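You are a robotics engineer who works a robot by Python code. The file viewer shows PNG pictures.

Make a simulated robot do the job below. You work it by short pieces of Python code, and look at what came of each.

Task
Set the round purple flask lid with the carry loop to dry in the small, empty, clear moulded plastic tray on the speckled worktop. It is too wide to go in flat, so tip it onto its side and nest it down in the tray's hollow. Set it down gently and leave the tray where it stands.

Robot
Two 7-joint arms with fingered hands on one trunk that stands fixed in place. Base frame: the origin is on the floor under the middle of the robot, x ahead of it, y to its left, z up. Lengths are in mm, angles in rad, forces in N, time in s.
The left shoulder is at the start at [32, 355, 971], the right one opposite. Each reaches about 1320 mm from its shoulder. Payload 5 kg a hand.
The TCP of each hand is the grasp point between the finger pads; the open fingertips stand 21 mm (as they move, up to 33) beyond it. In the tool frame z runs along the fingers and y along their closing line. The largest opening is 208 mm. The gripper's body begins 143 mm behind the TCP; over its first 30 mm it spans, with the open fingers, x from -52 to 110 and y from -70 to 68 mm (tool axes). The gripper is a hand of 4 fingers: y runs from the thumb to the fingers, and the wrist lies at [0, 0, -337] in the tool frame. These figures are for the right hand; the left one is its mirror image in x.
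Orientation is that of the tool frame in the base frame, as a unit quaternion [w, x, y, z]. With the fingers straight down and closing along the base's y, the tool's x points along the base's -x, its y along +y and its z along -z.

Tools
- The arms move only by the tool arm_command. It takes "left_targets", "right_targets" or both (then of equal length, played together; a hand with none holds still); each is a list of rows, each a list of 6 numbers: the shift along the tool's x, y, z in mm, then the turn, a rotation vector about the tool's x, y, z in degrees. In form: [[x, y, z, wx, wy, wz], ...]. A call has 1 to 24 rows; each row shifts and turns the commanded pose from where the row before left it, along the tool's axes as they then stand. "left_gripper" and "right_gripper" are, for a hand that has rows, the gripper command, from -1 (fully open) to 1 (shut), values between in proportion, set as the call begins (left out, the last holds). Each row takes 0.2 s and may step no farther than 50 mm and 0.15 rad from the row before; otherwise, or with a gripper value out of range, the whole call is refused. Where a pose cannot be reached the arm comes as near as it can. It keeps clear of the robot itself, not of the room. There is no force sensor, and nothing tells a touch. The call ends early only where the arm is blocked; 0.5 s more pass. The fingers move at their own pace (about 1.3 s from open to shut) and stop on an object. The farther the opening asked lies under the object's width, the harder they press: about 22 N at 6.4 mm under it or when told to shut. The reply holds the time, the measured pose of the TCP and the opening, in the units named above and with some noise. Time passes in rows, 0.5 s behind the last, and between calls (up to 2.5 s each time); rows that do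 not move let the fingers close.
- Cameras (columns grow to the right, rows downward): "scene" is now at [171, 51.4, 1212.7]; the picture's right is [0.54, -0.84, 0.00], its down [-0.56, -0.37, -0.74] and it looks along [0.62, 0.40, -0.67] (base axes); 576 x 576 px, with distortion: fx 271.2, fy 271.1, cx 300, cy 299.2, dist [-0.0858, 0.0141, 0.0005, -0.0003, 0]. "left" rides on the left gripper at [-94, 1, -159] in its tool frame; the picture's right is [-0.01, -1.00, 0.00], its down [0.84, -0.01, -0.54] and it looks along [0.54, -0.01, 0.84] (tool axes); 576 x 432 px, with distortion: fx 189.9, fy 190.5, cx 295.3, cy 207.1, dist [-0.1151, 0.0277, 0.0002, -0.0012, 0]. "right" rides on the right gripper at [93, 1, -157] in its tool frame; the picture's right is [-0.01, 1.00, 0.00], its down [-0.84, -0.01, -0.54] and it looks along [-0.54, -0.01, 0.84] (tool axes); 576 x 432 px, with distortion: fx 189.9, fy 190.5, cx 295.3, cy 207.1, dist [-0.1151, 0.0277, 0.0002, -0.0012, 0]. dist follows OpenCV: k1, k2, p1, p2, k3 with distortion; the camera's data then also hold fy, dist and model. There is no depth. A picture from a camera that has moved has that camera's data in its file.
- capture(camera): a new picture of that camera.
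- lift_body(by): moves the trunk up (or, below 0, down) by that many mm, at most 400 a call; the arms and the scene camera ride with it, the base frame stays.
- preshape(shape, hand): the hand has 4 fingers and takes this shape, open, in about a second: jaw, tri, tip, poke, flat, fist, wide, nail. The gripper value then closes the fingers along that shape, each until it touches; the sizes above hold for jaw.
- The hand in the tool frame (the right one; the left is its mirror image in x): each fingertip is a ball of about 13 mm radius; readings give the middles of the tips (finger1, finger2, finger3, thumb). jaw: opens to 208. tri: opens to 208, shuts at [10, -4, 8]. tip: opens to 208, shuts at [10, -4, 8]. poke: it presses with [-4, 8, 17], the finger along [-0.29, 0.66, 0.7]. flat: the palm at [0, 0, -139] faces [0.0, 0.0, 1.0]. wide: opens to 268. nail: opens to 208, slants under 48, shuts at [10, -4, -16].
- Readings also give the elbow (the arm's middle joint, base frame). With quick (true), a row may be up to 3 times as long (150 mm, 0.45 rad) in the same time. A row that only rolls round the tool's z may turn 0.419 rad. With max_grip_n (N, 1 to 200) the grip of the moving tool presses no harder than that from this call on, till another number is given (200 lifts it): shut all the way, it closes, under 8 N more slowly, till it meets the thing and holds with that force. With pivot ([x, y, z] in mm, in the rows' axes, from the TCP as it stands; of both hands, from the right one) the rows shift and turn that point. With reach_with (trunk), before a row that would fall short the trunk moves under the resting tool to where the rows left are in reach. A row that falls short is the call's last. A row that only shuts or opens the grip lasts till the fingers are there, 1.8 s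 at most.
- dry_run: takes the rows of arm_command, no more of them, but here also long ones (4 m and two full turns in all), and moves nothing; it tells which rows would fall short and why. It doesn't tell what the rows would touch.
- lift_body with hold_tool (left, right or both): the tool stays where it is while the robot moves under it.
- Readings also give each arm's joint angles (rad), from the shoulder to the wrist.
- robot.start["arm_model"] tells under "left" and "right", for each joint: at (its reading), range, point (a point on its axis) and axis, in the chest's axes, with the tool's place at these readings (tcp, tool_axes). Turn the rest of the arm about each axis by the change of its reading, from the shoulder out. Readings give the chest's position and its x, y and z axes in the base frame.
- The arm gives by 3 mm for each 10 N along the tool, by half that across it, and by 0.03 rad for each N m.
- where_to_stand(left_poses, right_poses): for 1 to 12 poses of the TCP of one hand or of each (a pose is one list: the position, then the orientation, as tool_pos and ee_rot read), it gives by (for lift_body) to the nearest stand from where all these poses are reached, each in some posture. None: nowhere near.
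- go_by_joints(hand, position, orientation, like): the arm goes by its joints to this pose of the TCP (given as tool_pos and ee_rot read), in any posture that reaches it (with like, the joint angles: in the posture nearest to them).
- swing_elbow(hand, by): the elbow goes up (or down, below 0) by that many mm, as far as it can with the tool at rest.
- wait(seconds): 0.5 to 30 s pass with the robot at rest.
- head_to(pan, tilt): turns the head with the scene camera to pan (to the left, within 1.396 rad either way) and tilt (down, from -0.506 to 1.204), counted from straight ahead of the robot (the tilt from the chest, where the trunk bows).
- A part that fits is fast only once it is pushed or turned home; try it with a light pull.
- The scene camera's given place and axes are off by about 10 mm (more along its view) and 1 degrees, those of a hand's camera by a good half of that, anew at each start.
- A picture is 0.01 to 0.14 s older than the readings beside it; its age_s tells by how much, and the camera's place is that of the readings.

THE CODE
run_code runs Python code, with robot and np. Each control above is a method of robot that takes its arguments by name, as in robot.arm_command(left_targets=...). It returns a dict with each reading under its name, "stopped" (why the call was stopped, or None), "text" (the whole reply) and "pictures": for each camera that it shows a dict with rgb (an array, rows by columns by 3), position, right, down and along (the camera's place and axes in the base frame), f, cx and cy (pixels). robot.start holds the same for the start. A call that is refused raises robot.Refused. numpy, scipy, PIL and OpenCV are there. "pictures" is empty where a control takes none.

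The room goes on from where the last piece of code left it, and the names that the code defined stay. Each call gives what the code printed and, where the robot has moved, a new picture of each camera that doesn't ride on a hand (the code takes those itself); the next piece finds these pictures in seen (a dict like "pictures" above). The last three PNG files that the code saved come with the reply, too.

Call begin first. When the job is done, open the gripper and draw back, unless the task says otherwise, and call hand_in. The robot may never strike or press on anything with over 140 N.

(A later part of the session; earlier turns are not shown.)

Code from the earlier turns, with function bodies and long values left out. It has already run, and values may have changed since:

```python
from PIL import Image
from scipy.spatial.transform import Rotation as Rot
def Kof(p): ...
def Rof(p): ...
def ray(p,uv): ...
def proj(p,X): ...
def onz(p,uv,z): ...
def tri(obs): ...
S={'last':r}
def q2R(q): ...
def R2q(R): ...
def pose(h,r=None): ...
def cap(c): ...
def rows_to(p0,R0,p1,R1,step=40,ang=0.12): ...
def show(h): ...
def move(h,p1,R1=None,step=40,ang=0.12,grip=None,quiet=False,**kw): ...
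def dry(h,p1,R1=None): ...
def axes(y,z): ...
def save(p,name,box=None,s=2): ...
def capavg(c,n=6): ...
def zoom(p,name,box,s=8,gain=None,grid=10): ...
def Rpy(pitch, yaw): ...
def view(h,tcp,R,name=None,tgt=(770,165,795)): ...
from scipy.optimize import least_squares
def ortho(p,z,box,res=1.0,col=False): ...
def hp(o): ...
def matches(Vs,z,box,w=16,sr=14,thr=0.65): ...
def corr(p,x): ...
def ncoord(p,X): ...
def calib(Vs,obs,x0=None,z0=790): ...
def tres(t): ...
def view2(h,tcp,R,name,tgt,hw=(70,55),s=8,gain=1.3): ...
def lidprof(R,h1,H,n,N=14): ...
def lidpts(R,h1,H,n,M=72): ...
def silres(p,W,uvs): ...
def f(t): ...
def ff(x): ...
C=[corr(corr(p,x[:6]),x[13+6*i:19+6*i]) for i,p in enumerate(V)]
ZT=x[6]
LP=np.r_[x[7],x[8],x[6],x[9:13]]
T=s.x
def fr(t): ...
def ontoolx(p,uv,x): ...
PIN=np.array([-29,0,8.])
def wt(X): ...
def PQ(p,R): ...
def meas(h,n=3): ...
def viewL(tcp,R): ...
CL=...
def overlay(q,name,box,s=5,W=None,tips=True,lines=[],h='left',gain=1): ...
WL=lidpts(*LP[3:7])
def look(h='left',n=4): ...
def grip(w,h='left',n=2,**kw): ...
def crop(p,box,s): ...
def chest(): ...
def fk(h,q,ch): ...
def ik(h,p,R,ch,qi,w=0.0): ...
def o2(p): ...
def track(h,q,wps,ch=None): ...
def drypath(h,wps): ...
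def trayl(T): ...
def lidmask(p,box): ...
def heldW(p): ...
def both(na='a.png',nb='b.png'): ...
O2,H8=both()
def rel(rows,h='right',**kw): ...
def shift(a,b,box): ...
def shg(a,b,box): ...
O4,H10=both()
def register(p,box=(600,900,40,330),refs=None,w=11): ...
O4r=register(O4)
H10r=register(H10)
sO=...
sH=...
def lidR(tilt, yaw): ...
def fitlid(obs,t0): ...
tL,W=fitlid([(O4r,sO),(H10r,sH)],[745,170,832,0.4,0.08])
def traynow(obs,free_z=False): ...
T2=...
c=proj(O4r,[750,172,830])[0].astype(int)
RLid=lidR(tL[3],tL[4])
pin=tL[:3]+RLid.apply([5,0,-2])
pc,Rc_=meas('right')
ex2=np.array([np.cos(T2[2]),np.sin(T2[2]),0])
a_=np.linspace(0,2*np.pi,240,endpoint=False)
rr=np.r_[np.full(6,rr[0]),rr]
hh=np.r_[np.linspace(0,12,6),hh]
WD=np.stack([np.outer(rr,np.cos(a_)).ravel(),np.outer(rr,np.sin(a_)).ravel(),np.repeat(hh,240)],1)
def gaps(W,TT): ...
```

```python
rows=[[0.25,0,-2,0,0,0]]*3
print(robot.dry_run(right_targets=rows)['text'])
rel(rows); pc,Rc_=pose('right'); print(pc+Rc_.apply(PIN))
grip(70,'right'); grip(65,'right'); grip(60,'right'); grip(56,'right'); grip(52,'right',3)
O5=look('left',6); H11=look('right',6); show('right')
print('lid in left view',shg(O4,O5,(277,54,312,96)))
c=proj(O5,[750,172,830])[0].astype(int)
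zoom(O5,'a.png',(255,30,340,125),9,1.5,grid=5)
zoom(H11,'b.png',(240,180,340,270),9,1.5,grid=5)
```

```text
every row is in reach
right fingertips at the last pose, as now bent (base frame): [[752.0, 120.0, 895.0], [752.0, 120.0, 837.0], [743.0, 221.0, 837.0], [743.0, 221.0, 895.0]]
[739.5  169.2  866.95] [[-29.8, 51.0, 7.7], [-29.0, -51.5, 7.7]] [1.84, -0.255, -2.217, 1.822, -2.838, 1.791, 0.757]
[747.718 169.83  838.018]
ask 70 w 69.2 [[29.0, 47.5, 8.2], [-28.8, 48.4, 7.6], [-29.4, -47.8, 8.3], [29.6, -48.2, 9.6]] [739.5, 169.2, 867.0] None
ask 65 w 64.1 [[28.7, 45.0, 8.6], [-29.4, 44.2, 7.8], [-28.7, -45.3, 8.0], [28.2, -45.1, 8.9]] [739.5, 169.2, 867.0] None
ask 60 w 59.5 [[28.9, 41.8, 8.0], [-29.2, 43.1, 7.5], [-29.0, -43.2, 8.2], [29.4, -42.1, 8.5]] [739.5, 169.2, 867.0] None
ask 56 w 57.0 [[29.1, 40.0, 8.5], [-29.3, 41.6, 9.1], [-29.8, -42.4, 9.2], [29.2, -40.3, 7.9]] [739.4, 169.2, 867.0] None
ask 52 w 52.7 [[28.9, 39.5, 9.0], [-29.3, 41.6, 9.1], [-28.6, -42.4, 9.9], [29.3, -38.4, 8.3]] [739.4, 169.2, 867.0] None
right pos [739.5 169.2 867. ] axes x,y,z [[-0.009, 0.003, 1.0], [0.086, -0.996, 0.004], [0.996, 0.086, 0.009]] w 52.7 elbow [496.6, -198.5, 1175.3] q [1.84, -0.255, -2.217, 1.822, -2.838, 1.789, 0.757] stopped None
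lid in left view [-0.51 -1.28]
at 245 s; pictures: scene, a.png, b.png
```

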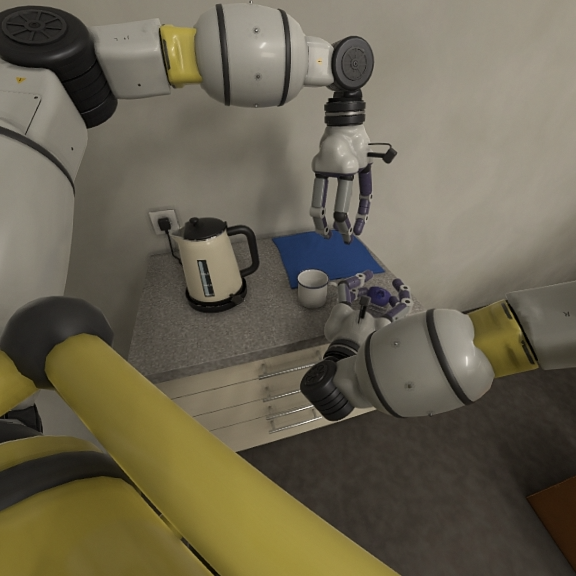

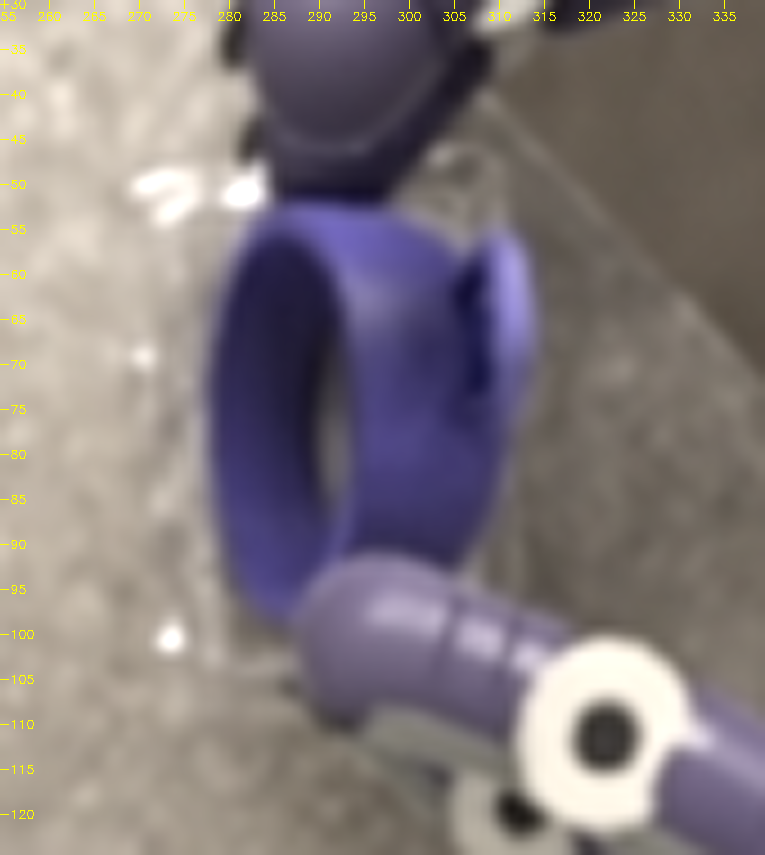

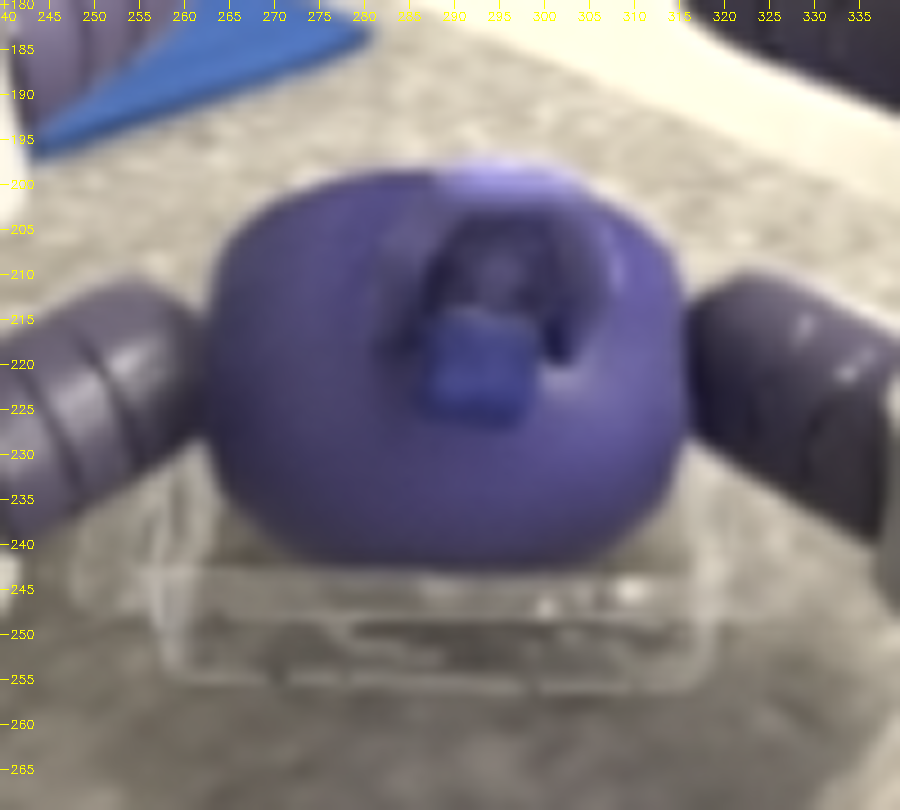

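```python
p0,R0=meas('right'); pin0=p0+R0.apply(PIN)
rows=[]; pp_,Rp_=p0,R0; N=16
for k in range(1,N+1):
    t=k/N; Rk=R0*Rot.from_euler('y',-25*t,degrees=True)
    pk=pin0+np.array([0,0,0.7+1.8*t])+ex2*5.0*t-Rk.apply(PIN)
    rows.append([float(v) for v in list(Rp_.inv().apply(pk-pp_))+list(np.degrees((Rp_.inv()*Rk).as_rotvec()))]); pp_,Rp_=pk,Rk
print(Rk.as_matrix().T); d=robot.dry_run(right_targets=rows)['text']; print(d)
if d.startswith('every'):
    rel(rows)
    O6=look('left',6); H12=look('right',6); show('right'); pc,Rc_=H12['tcp']; print('pinch',pc+Rc_.apply(PIN))
    zoom(O6,'a.png',(255,30,340,125),9,1.5,grid=5)
    zoom(H12,'b.png',(240,180,340,270),9,1.5,grid=5)
```

```text
[[ 0.414  0.04   0.91 ]
 [ 0.088 -0.996  0.004]
 [ 0.906  0.079 -0.415]]
every row is in reach
right fingertips at the last pose, as now bent (base frame): [[781.0, 134.0, 892.0], [757.0, 130.0, 839.0], [750.0, 212.0, 839.0], [773.0, 211.0, 892.0]]
[757.9 171.3 869.2] [[-28.7, 40.0, 8.9], [-28.9, -39.8, 9.1]] [1.899, -0.093, -1.974, 1.817, -2.473, 1.487, 0.489]
right pos [757.9   171.333 869.2  ] axes x,y,z [[0.41, 0.037, 0.912], [0.084, -0.996, 0.002], [0.908, 0.076, -0.411]] w 52.0 elbow [507.0, -275.7, 1220.0] q [1.899, -0.093, -1.974, 1.817, -2.473, 1.487, 0.489] stopped None
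pinch [753.29  170.88  839.476]
at 255 s; pictures: scene, a.png, b.png
```

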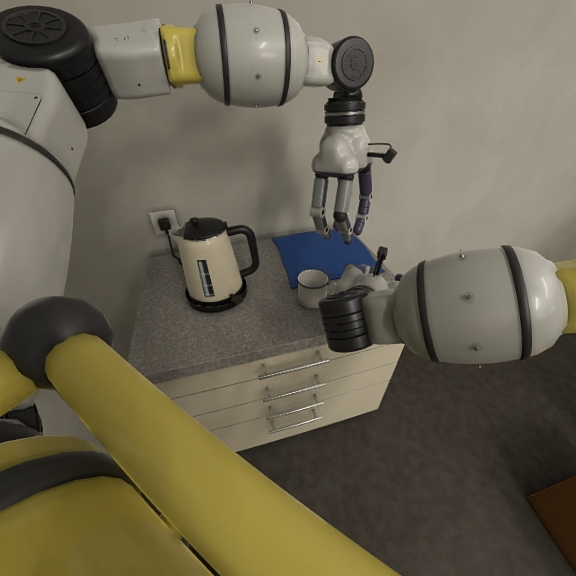

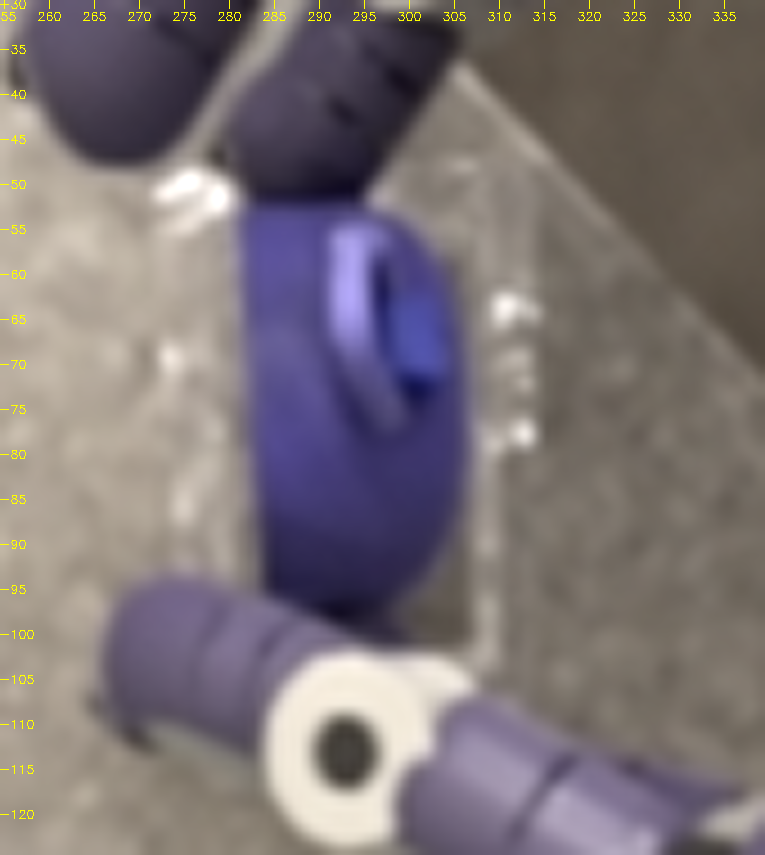

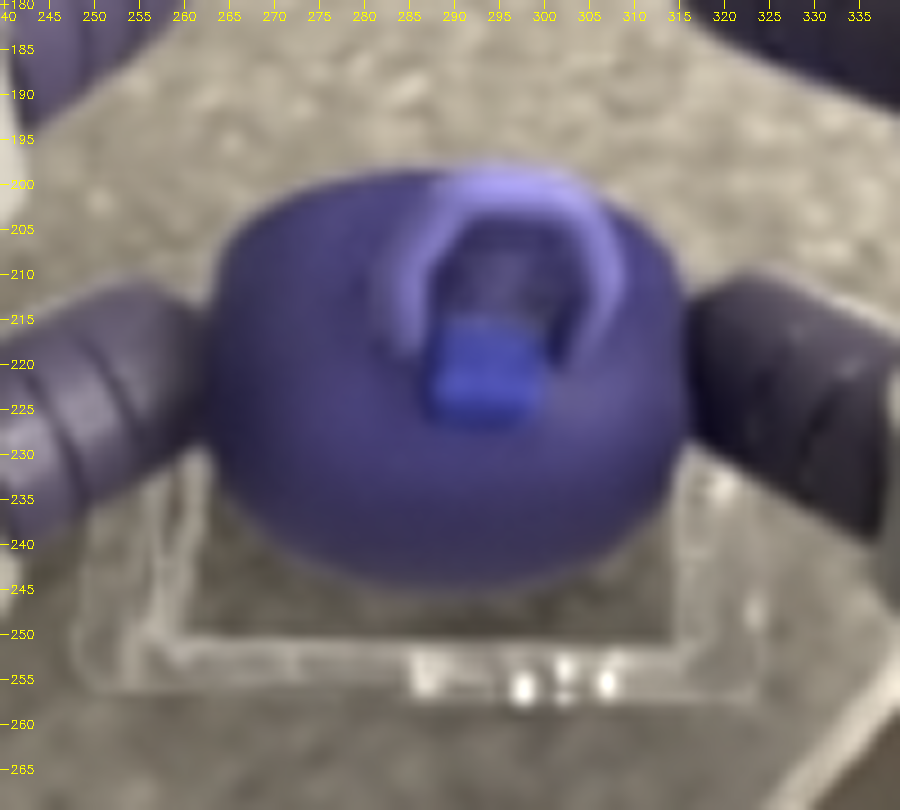

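```python
O6r=register(O6); H12r=register(H12)
sO=[(281.2,56),(281.8,70),(282.7,83),(283.7,93),(287,52.3),(296,52.8),(302,57),(305.5,65),(306.6,76),(305.5,86),(302,92.5),(298,96)]
sH=[(283,198.7),(273,200.7),(266,205),(263.2,212),(262.5,224),(264,233),(270,240),(279,244),(289,245.6),(300,244),(309,239.5),(314.5,232),(316,220),(315.3,210),(311,204.5)]
tL2,W=fitlid([(O6r,sO),(H12r,sH)],[750,170,834,0.05,0.08])
T3=traynow([(H12r,{'In':[(262,250.5),(312,251.3)],'Fn':[(255,256.3),(318,257.5)],'Fp':[(247.7,250),(249.5,238)],'Fm':[(324.5,252)],'Bp':[(262,236),(260.3,247)],'Bm':[(314.3,236),(314.5,248)]}),(O6r,{'In':[(309.7,95),(309.5,85)],'Fn':[(314.3,60)]})])
print('start tray',T[:2],np.degrees(T[2]))
Wd=lidR(tL2[3],tL2[4]).apply(WD-[0,0,17])+tL2[:3]; print('near,far,-y,+y,floor',gaps(Wd,T3))
overlay(O6r,'a.png',(255,30,340,125),9,W,False,trayl(T3),'left',1.5)
overlay(H12r,'b.png',(240,180,340,270),9,W,False,trayl(T3),'right',1.5)
```

```text
reg 240 [ 0.116  1.378 -0.4    0.283  0.081 -0.014] 0.34
reg 108 [ 0.146 -0.464  0.232 -0.196  0.079  0.069] 0.34
centre(h17) [750.398 171.118 835.576] tilt 2.903198008925833 yaw 2.9652212563922635 lowest 803.9237159587157 res [-0.2  0.  -0.1 -0.6 -0.1  0.1  0.1 -0.  -0.  -0.1 -0.7 -0.6 -0.   0.1 -0.1 -0.1 -0.5  0.1  0.2 -0.   0.1 -0.2 -0.2 -0.3 -0.2 -0.3 -0. ]
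tray [749.688 174.062] 3.0298110254142516 [-0.2 -0.7  0.2 -0.1  0.6  0.7  0.2 -0.9 -0.4 -0.  -0.2  0.1 -0.   1.4]
start tray [754.09  171.678] 2.7548893272241277
near,far,-y,+y,floor [ 7.7  5.2  7.  12.9  2.9]
at 255 s; pictures: a.png, b.png
```

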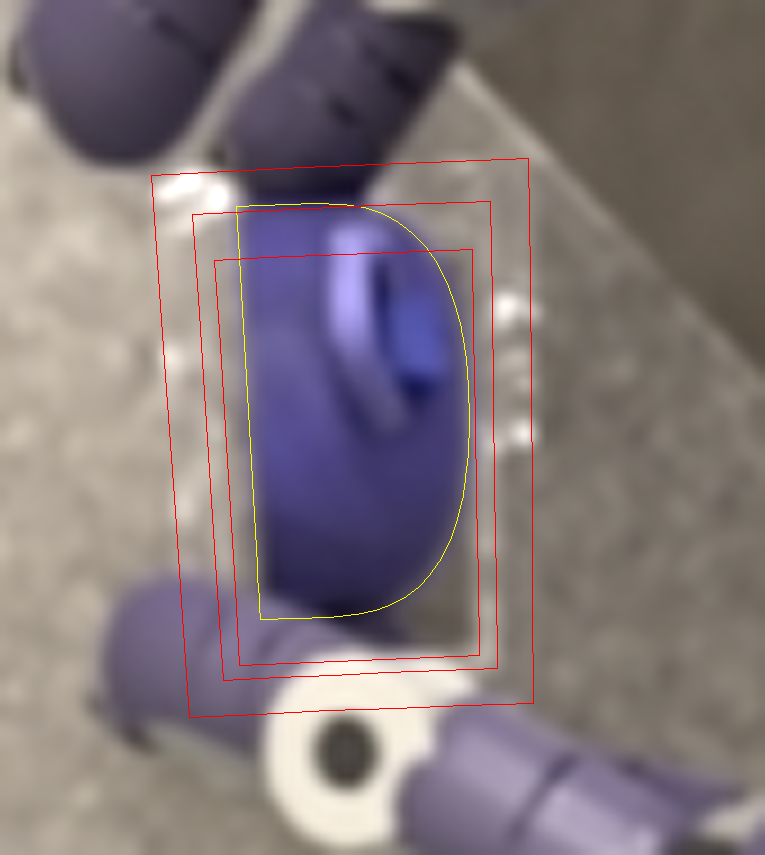

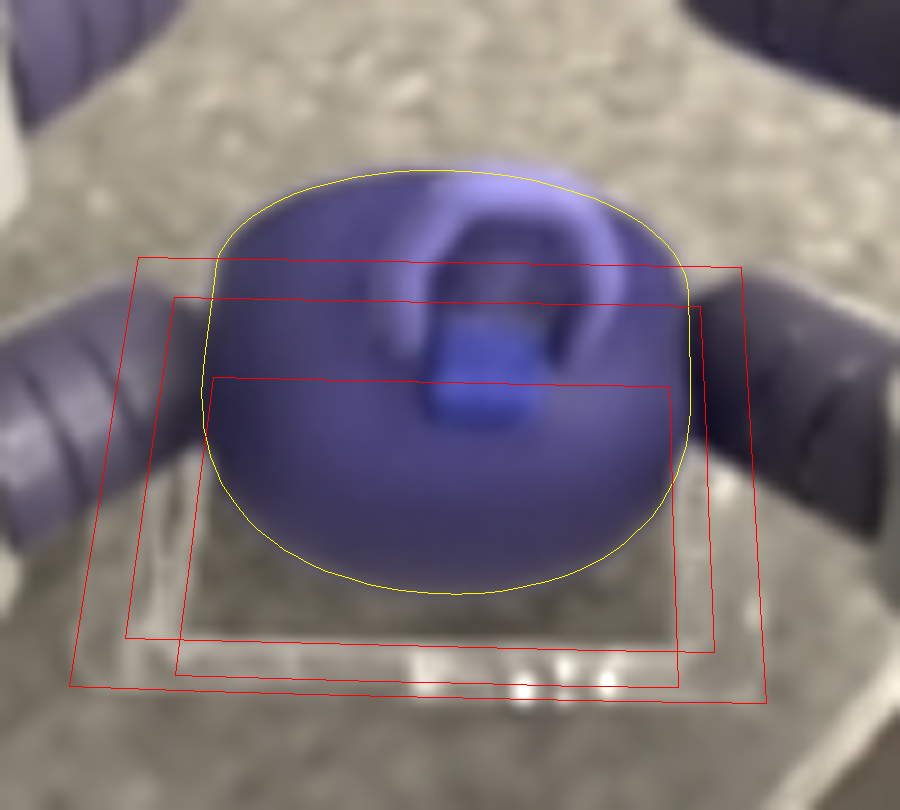

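```python
def wrel(d,rot=0,n=None,step=1.0):
    p0,R0=pose('right'); pin0=p0+R0.apply(PIN); d=np.array(d,float)
    N=n or int(max(1,np.ceil(np.linalg.norm(d)/step),np.ceil(abs(rot)/1.0))); rows=[]; pp_,Rp_=p0,R0
    for k in range(1,N+1):
        t=k/N; Rk=R0*Rot.from_euler('y',-rot*t,degrees=True); pk=pin0+d*t-Rk.apply(PIN)
        rows.append([float(v) for v in list(Rp_.inv().apply(pk-pp_))+list(np.degrees((Rp_.inv()*Rk).as_rotvec()))]); pp_,Rp_=pk,Rk
    rel(rows); p,R=pose('right'); print('pinch',p+R.apply(PIN))
def glints(p):
    g=p['f32'].mean(2); return g
wrel(ex2*4+[0,0,0.3],rot=2.5)
wrel(ex2*4.5,step=0.8)
O7=look('left',6); H13=look('right',6)
bo=(255,30,340,125)
Image.fromarray(np.hstack([np.clip((crop(p,bo,5).astype(float)-110)*1.5+110,0,255).astype(np.uint8) for p in (O2,O6,O7)])).save('a.png')
zoom(H13,'b.png',(240,180,340,270),9,1.5,grid=5)
print('worktop',shg(O6,O7,(225,60,262,120)))
```

```text
[763.45 172.5  869.2 ] [[-29.0, 40.5, 7.3], [-28.7, -39.8, 7.1]] [1.899, -0.08, -1.951, 1.794, -2.424, 1.452, 0.445]
pinch [757.299 171.938 839.758]
[766.15 172.45 868.2 ] [[-29.0, 40.5, 7.3], [-28.7, -39.8, 7.1]] [1.897, -0.08, -1.953, 1.785, -2.426, 1.445, 0.44]
pinch [759.999 171.888 838.758]
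worktop [ 0.02 -0.01]
at 263 s; pictures: scene, a.png, b.png
```

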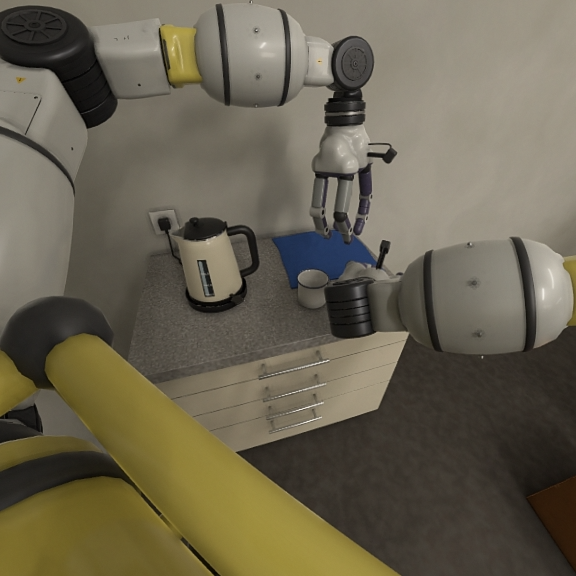

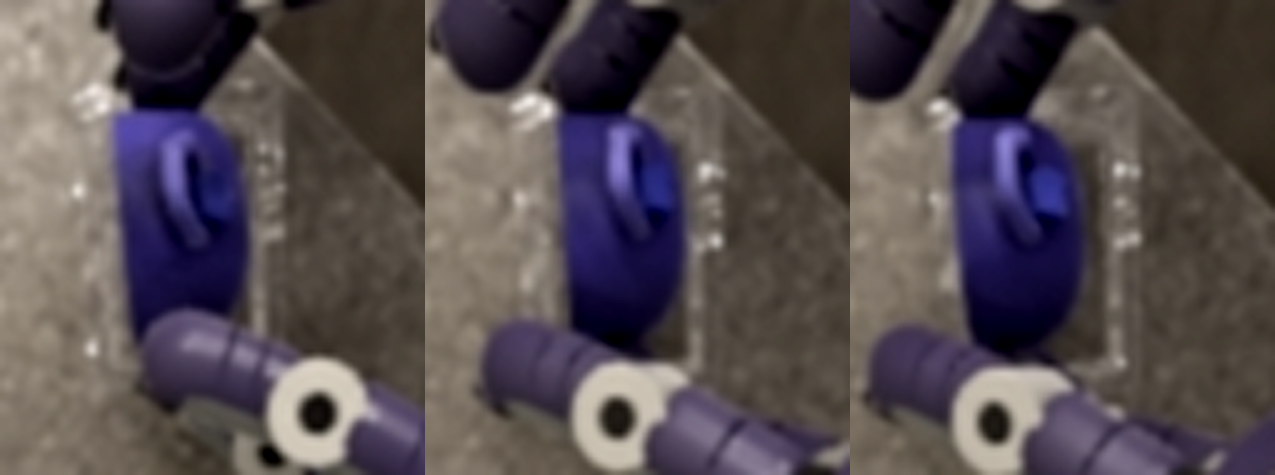

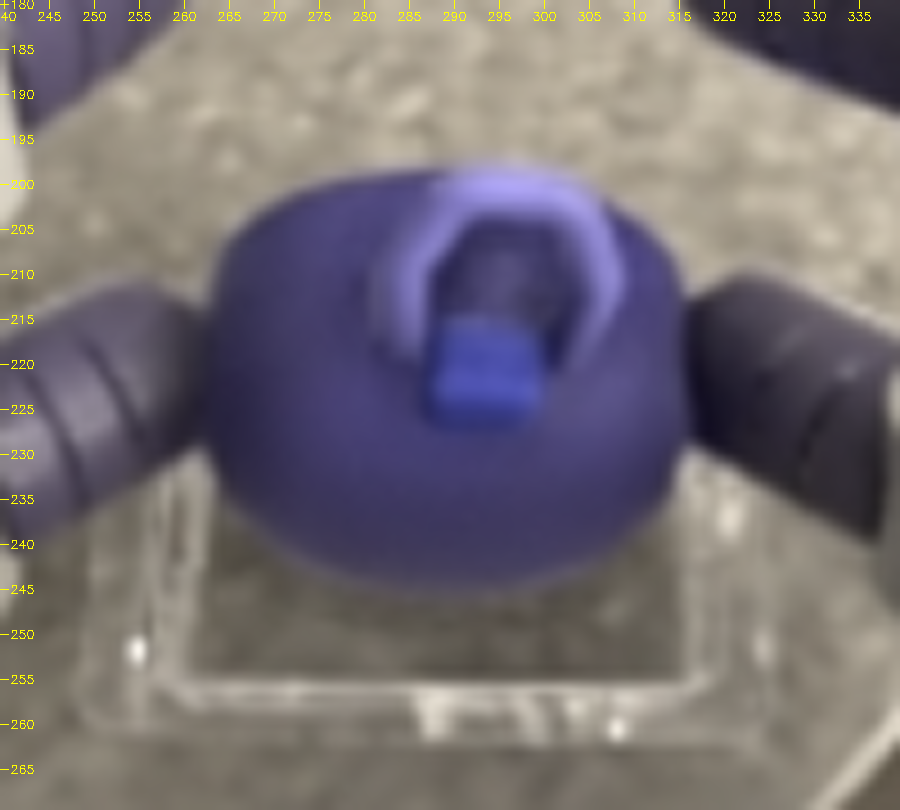

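```python
wrel(ex2*2.5+[0,0,0.5],step=0.6)
O8=look('left',6)
wrel(-ex2*8.5,step=1.2)
O9=look('left',6); H14=look('right',6)
Image.fromarray(np.hstack([np.clip((crop(p,bo,5).astype(float)-110)*1.5+110,0,255).astype(np.uint8) for p in (O2,O8,O9)])).save('a.png')
zoom(H14,'b.png',(240,180,340,270),9,1.5,grid=5)
zoom(O9,'c.png',bo,9,1.5,grid=5)
print('worktop',shg(O8,O9,(225,60,262,120)),'tray',shg(O8,O9,(307,58,318,85)))
```

```text
[770.5  170.35 870.8 ] [[-29.0, 40.5, 7.3], [-28.7, -39.8, 7.1]] [1.897, -0.079, -1.953, 1.782, -2.426, 1.442, 0.436]
pinch [764.349 169.788 841.358]
[761.8 171.9 868.9] [[-29.0, 40.5, 7.3], [-28.7, -39.8, 7.1]] [1.899, -0.08, -1.95, 1.796, -2.426, 1.456, 0.445]
pinch [755.649 171.338 839.458]
worktop [0.08 0.01] tray [-0.06  0.03]
at 272 s; pictures: scene, a.png, b.png, c.png
```

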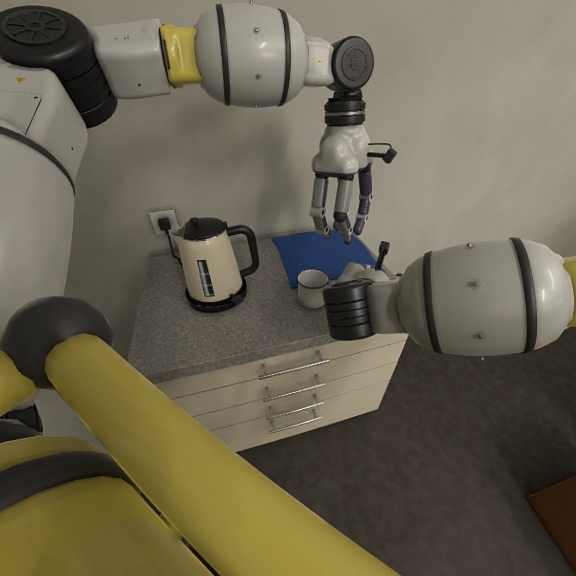

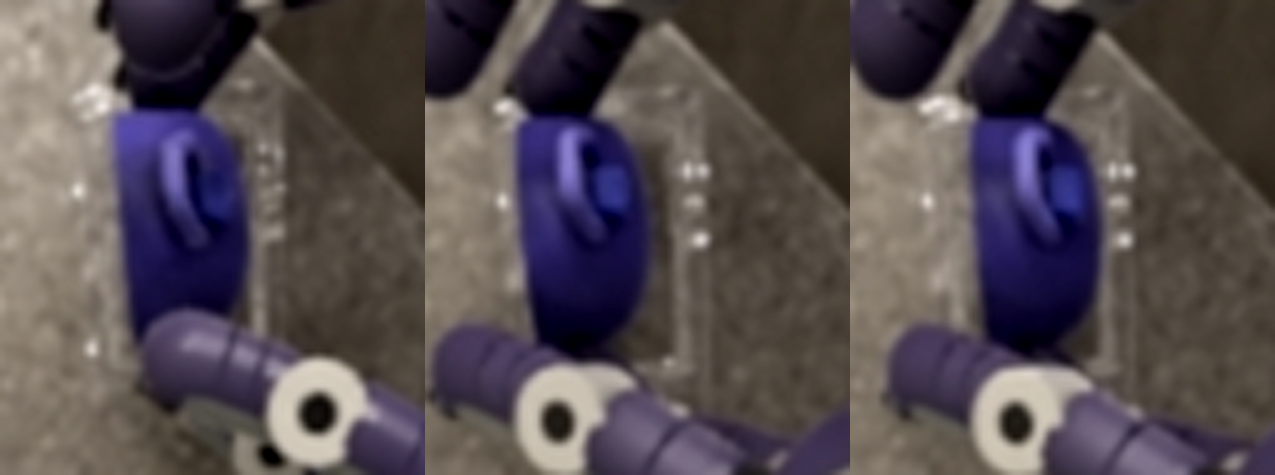

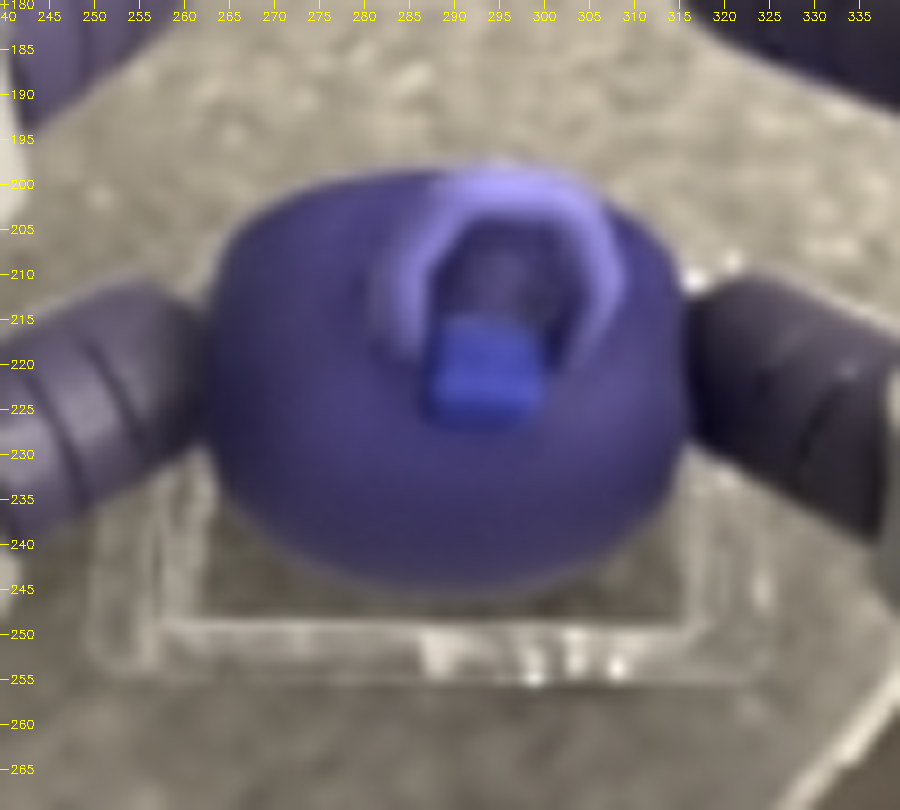

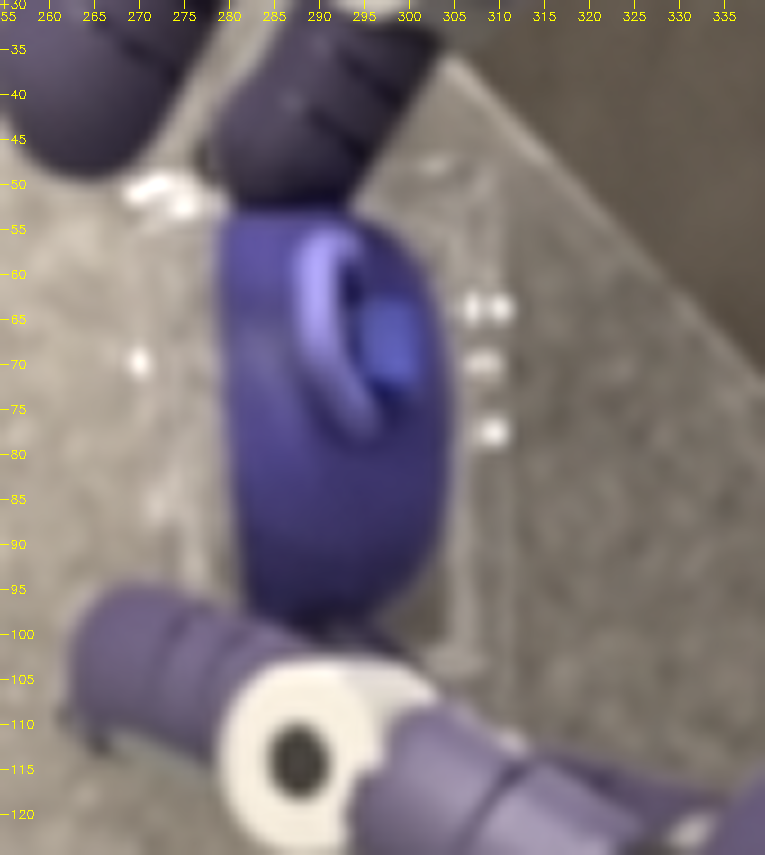

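```python
wrel(-ex2*1.5+[0,0,-1.0],step=0.8)
def cen(p,uv,r=3):
    g=p['f32'].mean(2)[uv[1]-r:uv[1]+r+1,uv[0]-r:uv[0]+r+1]; w=np.clip(g-(g.max()+np.median(g))/2,0,None)
    yy,xx=np.mgrid[-r:r+1,-r:r+1]; return np.array([uv[0]+(w*xx).sum()/w.sum(),uv[1]+(w*yy).sum()/w.sum()])
def tstat(O):
    w=shg(O9,O,(225,60,262,120)); a=(cen(O,(270,70))-cen(O9,(270,70))-w); b=cen(O,(309,78))-cen(O9,(309,78))-w
    l=shg(O9,O,(284,58,303,90))-w
    print('glints',a.round(2),b.round(2),'lid',l.round(2)); return (a[0]+b[0])/2
for k in range(5):
    O10=look('left',6)
    if tstat(O10)>0.25 or k==4: break
    wrel(-ex2*1.0,step=0.5)
H15=look('right',6)
zoom(H15,'b.png',(240,180,340,270),9,1.5,grid=5)
zoom(O10,'c.png',bo,9,1.5,grid=5)
```

```text
[760.4  170.6  868.25] [[-29.0, 40.5, 7.3], [-28.7, -39.8, 7.1]] [1.897, -0.08, -1.951, 1.798, -2.426, 1.457, 0.449]
pinch [754.249 170.038 838.808]
glints [0.04 0.01] [-0.17  0.1 ] lid [ 0.78 -0.36]
[759.5 172.1 868.5] [[-29.0, 40.5, 7.3], [-28.7, -39.8, 7.1]] [1.897, -0.082, -1.95, 1.801, -2.426, 1.459, 0.449]
pinch [753.349 171.538 839.058]
glints [1.11 0.04] [0.81 0.08] lid [1.66 0.09]
at 280 s; pictures: scene, b.png, c.png
```

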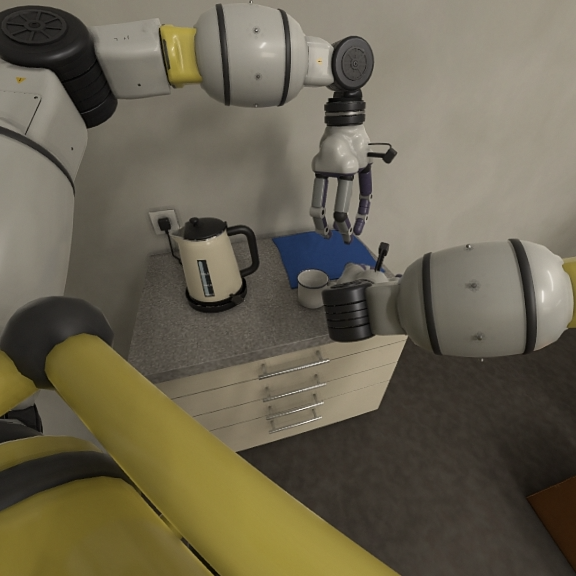

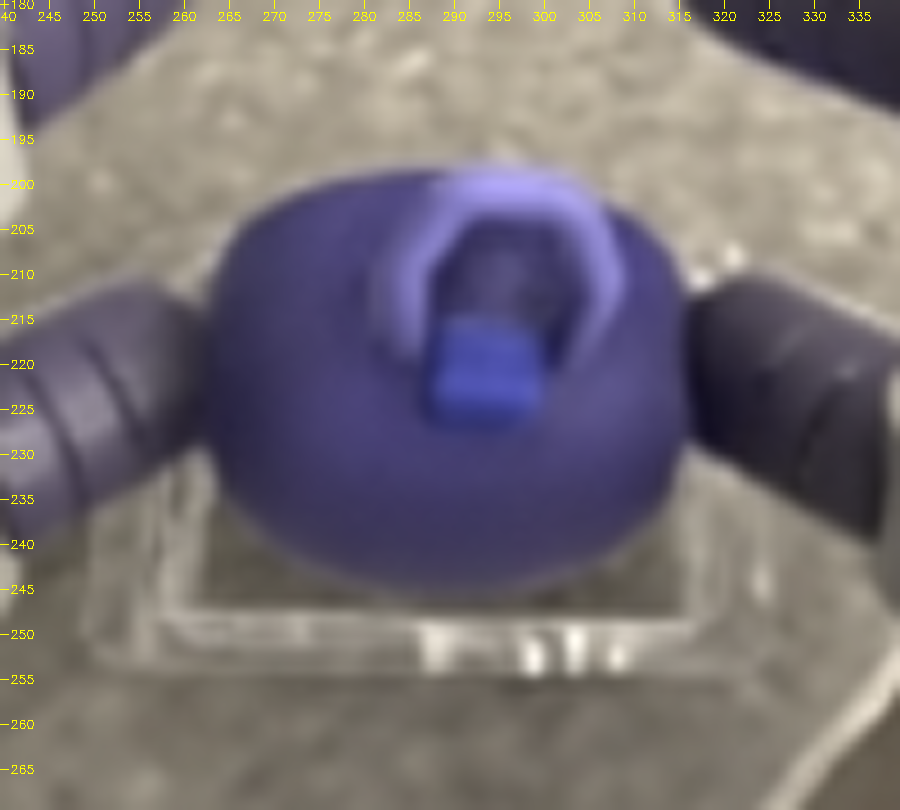

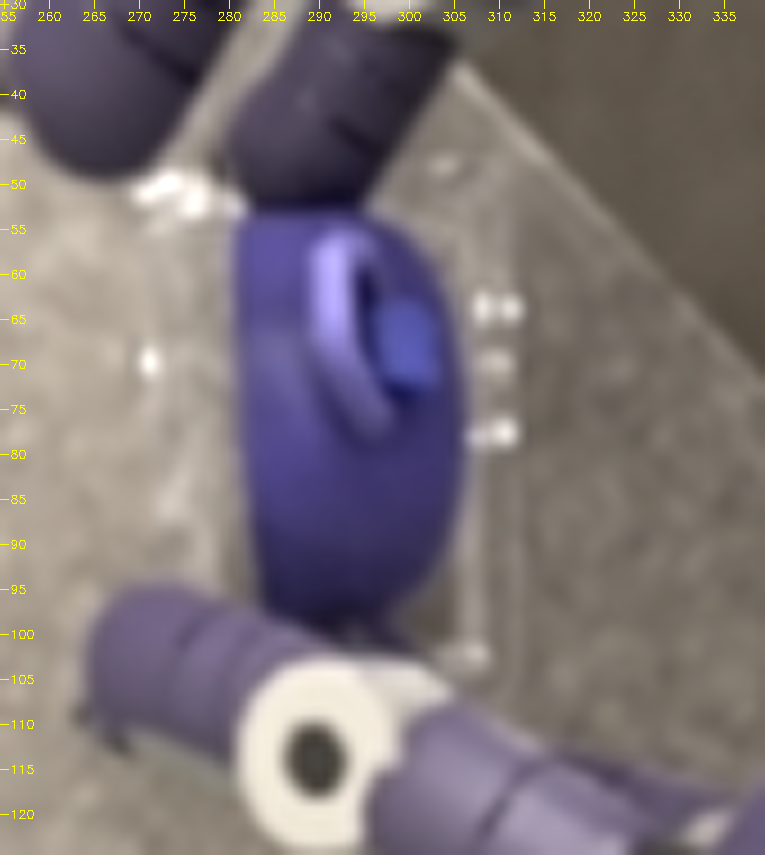

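```python
BL=(283,196,310,228)
Oprev=O10
for k in range(6):
    wrel([0,0,-0.8],step=0.4)
    Hn=look('right',6); sL=shg(H15,Hn,BL)
    print('  in hand',sL,'worktop',shg(H15,Hn,(255,268,325,300)),'tray rim',shg(H15,Hn,(252,247,322,257)))
    if sL[1]<-0.12: break
O11=look('left',6); tstat(O11)
zoom(Hn,'b.png',(240,180,340,270),9,1.5,grid=5)
zoom(O11,'c.png',bo,9,1.5,grid=5)
```

```text
[759.5 172.1 868.5] [[-29.0, 40.5, 7.3], [-28.7, -39.8, 7.1]] [1.897, -0.082, -1.95, 1.801, -2.426, 1.459, 0.449]
pinch [753.349 171.538 839.058]
  in hand [-0.    0.01] worktop [ 0.01 -0.02] tray rim [ 0.01 -0.  ]
[759.5 171.4 867. ] [[-29.0, 40.5, 7.3], [-28.7, -39.8, 7.1]] [1.895, -0.082, -1.951, 1.799, -2.428, 1.459, 0.45]
pinch [753.351 170.797 837.558]
  in hand [0.01 0.02] worktop [ 0.02 -0.05] tray rim [-0.04 -0.23]
[759.5 171.4 866.8] [[-29.0, 40.5, 7.3], [-28.7, -39.8, 7.1]] [1.895, -0.082, -1.951, 1.799, -2.428, 1.459, 0.45]
pinch [753.48  170.844 837.33 ]
  in hand [-0.01  0.04] worktop [ 0.09 -0.15] tray rim [-0.04 -0.51]
[759.5 171.4 866.7] [[-29.0, 40.5, 7.3], [-28.7, -39.8, 7.1]] [1.895, -0.082, -1.951, 1.799, -2.429, 1.461, 0.45]
pinch [753.48  170.844 837.23 ]
  in hand [-0.05 -0.  ] worktop [ 0.05 -0.09] tray rim [-0.06 -0.43]
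[759.5 171.4 866.7] [[-29.0, 40.5, 7.3], [-28.7, -39.8, 7.1]] [1.895, -0.082, -1.951, 1.799, -2.429, 1.461, 0.45]
pinch [753.48  170.844 837.23 ]
  in hand [-0.04 -0.03] worktop [ 0.04 -0.09] tray rim [-0.08 -0.35]
[759.5 171.3 866.6] [[-29.0, 40.5, 7.3], [-28.7, -39.8, 7.1]] [1.895, -0.082, -1.951, 1.799, -2.429, 1.461, 0.452]
pinch [753.479 170.788 837.13 ]
  in hand [-0.18 -0.1 ] worktop [0.01 0.06] tray rim [-0.08 -0.48]
glints [ 1.18 -0.04] [0.63 0.11] lid [1.89 0.23]
at 300 s; pictures: scene, b.png, c.png
```

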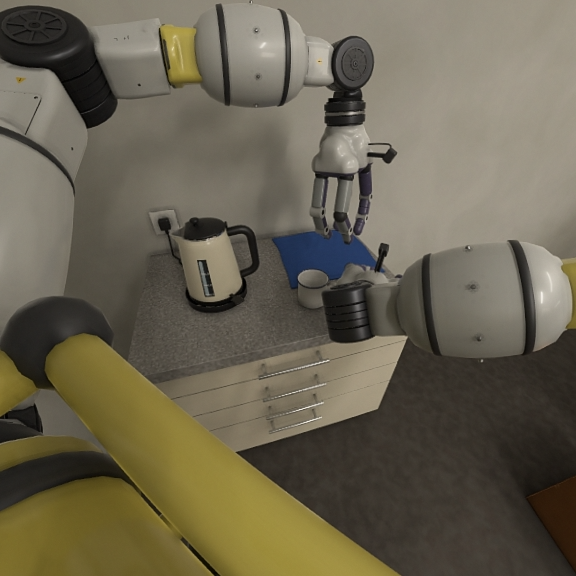

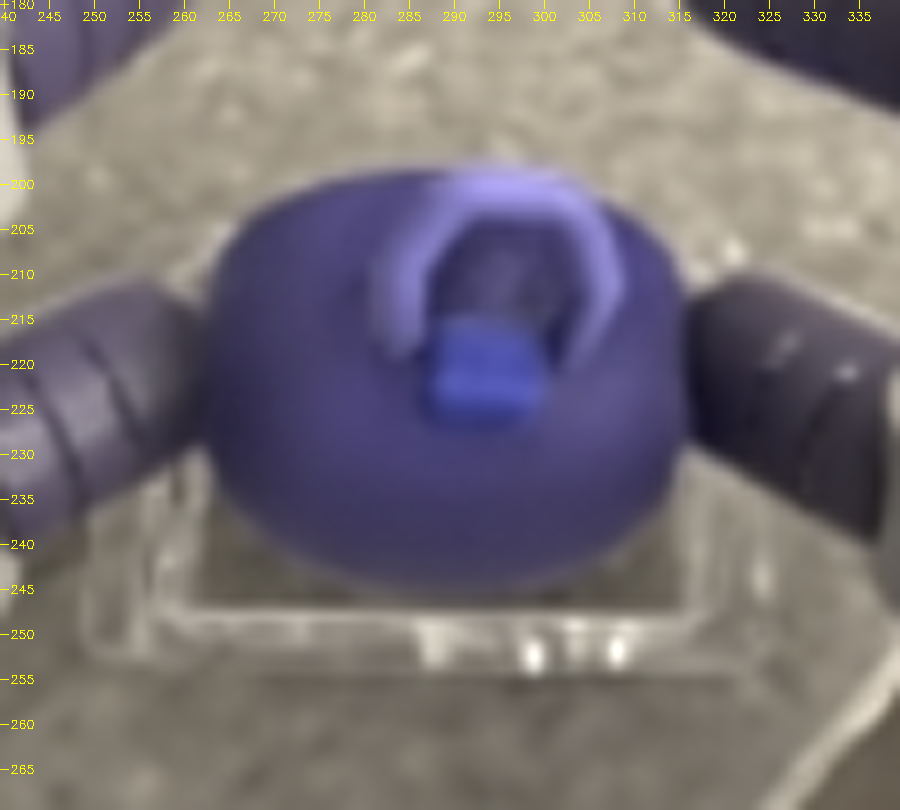

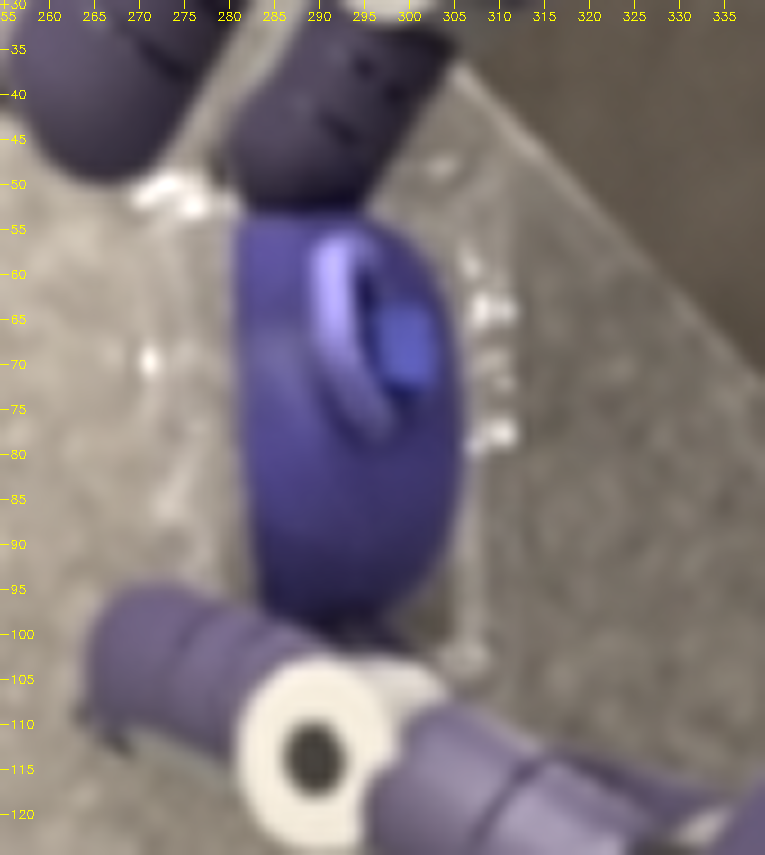

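```python
wrel([0,0,2.0],step=0.5)
grip(58,'right'); grip(64,'right'); grip(70,'right',3); grip(77,'right',3)
S['last']=robot.wait(seconds=2)
O12=look('left',6); H16=look('right',6); show('right'); tstat(O12)
zoom(H16,'b.png',(240,180,340,270),9,1.5,grid=5)
zoom(O12,'c.png',bo,9,1.5,grid=5)
```

```text
[759.5 171.3 866.7] [[-29.0, 40.5, 7.3], [-28.7, -39.8, 7.1]] [1.895, -0.082, -1.951, 1.799, -2.429, 1.461, 0.45]
pinch [753.481 170.747 837.23 ]
ask 58 w 57.3 [[28.8, 41.4, 9.2], [-29.0, 40.5, 7.3], [-28.7, -39.8, 7.1], [28.5, -42.1, 8.4]] [759.3, 171.1, 866.5] None
ask 64 w 62.1 [[29.3, 42.9, 8.1], [-28.9, 40.9, 6.8], [-28.5, -39.2, 7.2], [28.4, -45.2, 8.6]] [758.6, 171.0, 866.0] None
ask 70 w 67.0 [[29.5, 47.7, 9.3], [-28.9, 40.9, 6.8], [-28.9, -41.0, 6.7], [28.4, -47.4, 8.4]] [758.4, 171.0, 866.0] None
ask 77 w 76.2 [[29.0, 51.3, 8.8], [-28.5, 51.6, 7.6], [-28.5, -50.9, 9.2], [29.3, -51.5, 8.3]] [757.7, 171.1, 865.5] None
right pos [757.7 171.1 865.6] axes x,y,z [[0.456, 0.04, 0.889], [0.086, -0.996, 0.001], [0.886, 0.076, -0.458]] w 76.4 elbow [511.1, -280.1, 1219.0] q [1.894, -0.082, -1.953, 1.801, -2.429, 1.461, 0.452] stopped None
glints [2.63 0.05] [ 1.94 -0.5 ] lid [3.93 0.3 ]
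at 312 s; pictures: scene, b.png, c.png
```

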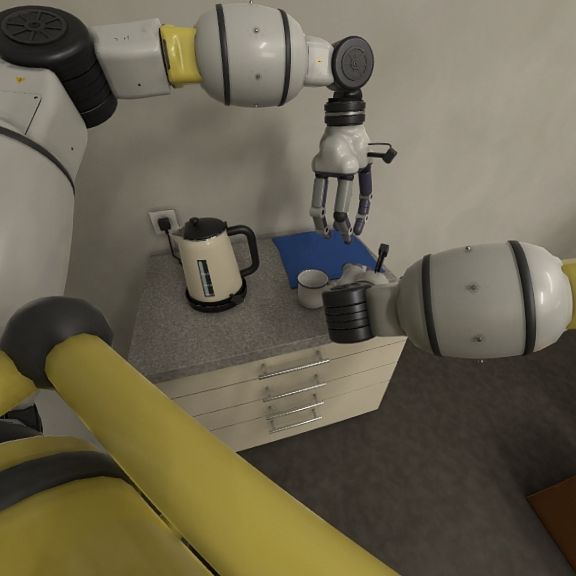

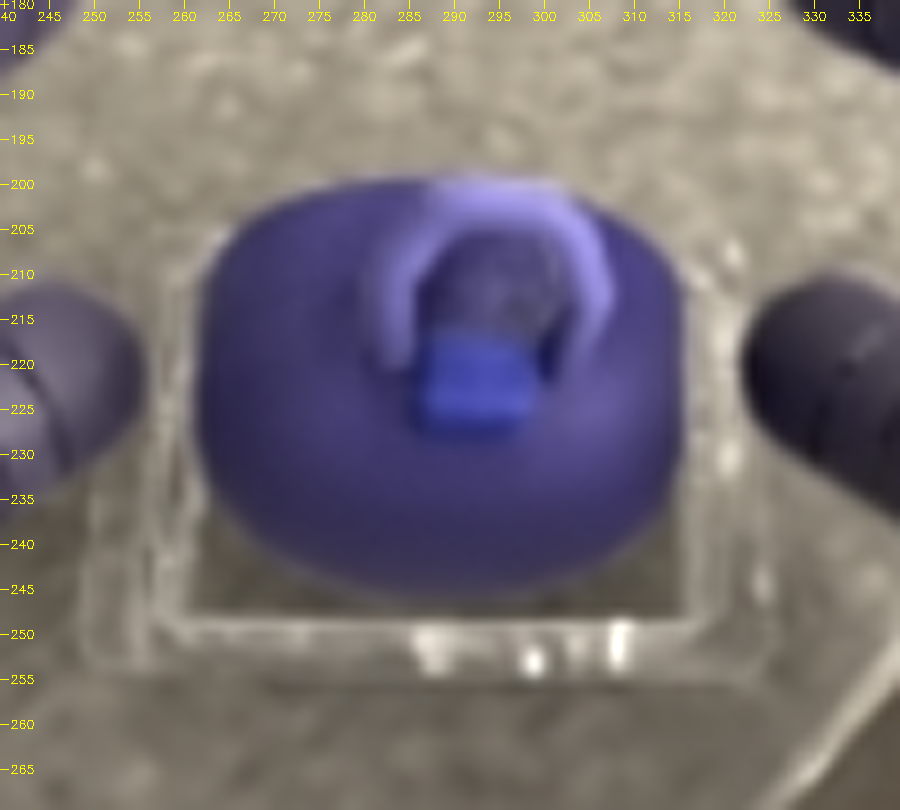

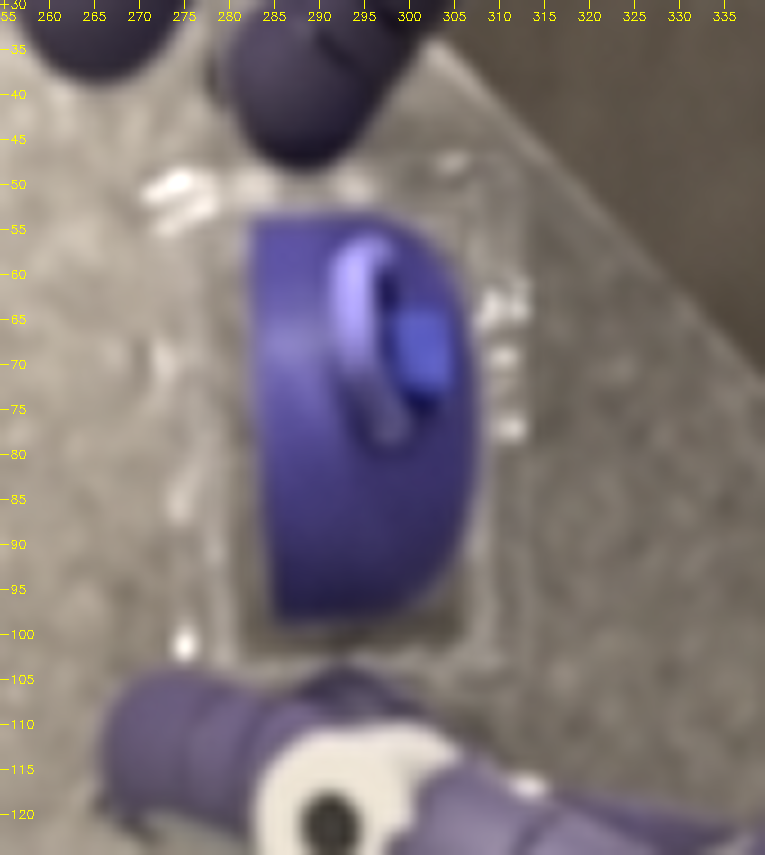

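```python
pl,Rl=meas('left',1); move('left',pl+[0,60,130],Rl,step=25)
wrel([0,0,30],step=4)
pc,Rc_=pose('right'); move('right',pc+[-25,-5,75],Rc_,step=15)
grip(150,'right',3)
H17=look('right',6)
S['last']=robot.wait(seconds=15)
H18=look('right',6)
c=proj(H18,[750,172,825])[0].astype(int); bb=(c[0]-40,c[1]-40,c[0]+40,c[1]+35)
print('lid drift in 15 s',shg(H17,H18,(c[0]-20,c[1]-25,c[0]+20,c[1]+12)),'worktop',shg(H17,H18,(c[0]-30,c[1]+30,c[0]+15,c[1]+55)))
zoom(H18,'b.png',bb,11,1.5,grid=5); save(H18,'r.png')
```

```text
left pos [ 743.5  359.9 1135.5] axes x,y,z [[0.001, 0.996, -0.092], [1.0, -0.001, -0.001], [-0.001, -0.092, -0.996]] w 31.2 elbow [343.9, 616.9, 1372.9] q [-0.764, 2.539, 1.065, 1.3, -0.888, 1.693, -2.55] stopped None
[760.1 171.7 893.9] [[-28.5, 51.6, 7.6], [-28.5, -50.9, 9.2]] [1.939, -0.07, -1.923, 1.806, -2.386, 1.456, 0.424]
pinch [753.95  171.141 864.457]
right pos [734.3 167.3 970.9] axes x,y,z [[0.458, 0.041, 0.888], [0.089, -0.996, 0.0], [0.885, 0.079, -0.46]] w 76.5 elbow [487.6, -299.8, 1277.7] q [2.019, -0.035, -1.827, 1.855, -2.29, 1.499, 0.368] stopped None
ask 150 w 147.1 [[29.4, 86.6, 8.4], [-28.1, 87.4, 9.4], [-29.7, -87.4, 7.7], [29.0, -88.0, 8.8]] [734.3, 167.1, 970.7] None
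lid drift in 15 s [0.01 0.01] worktop [0.02 0.  ]
at 338 s; pictures: scene, b.png, r.png
```

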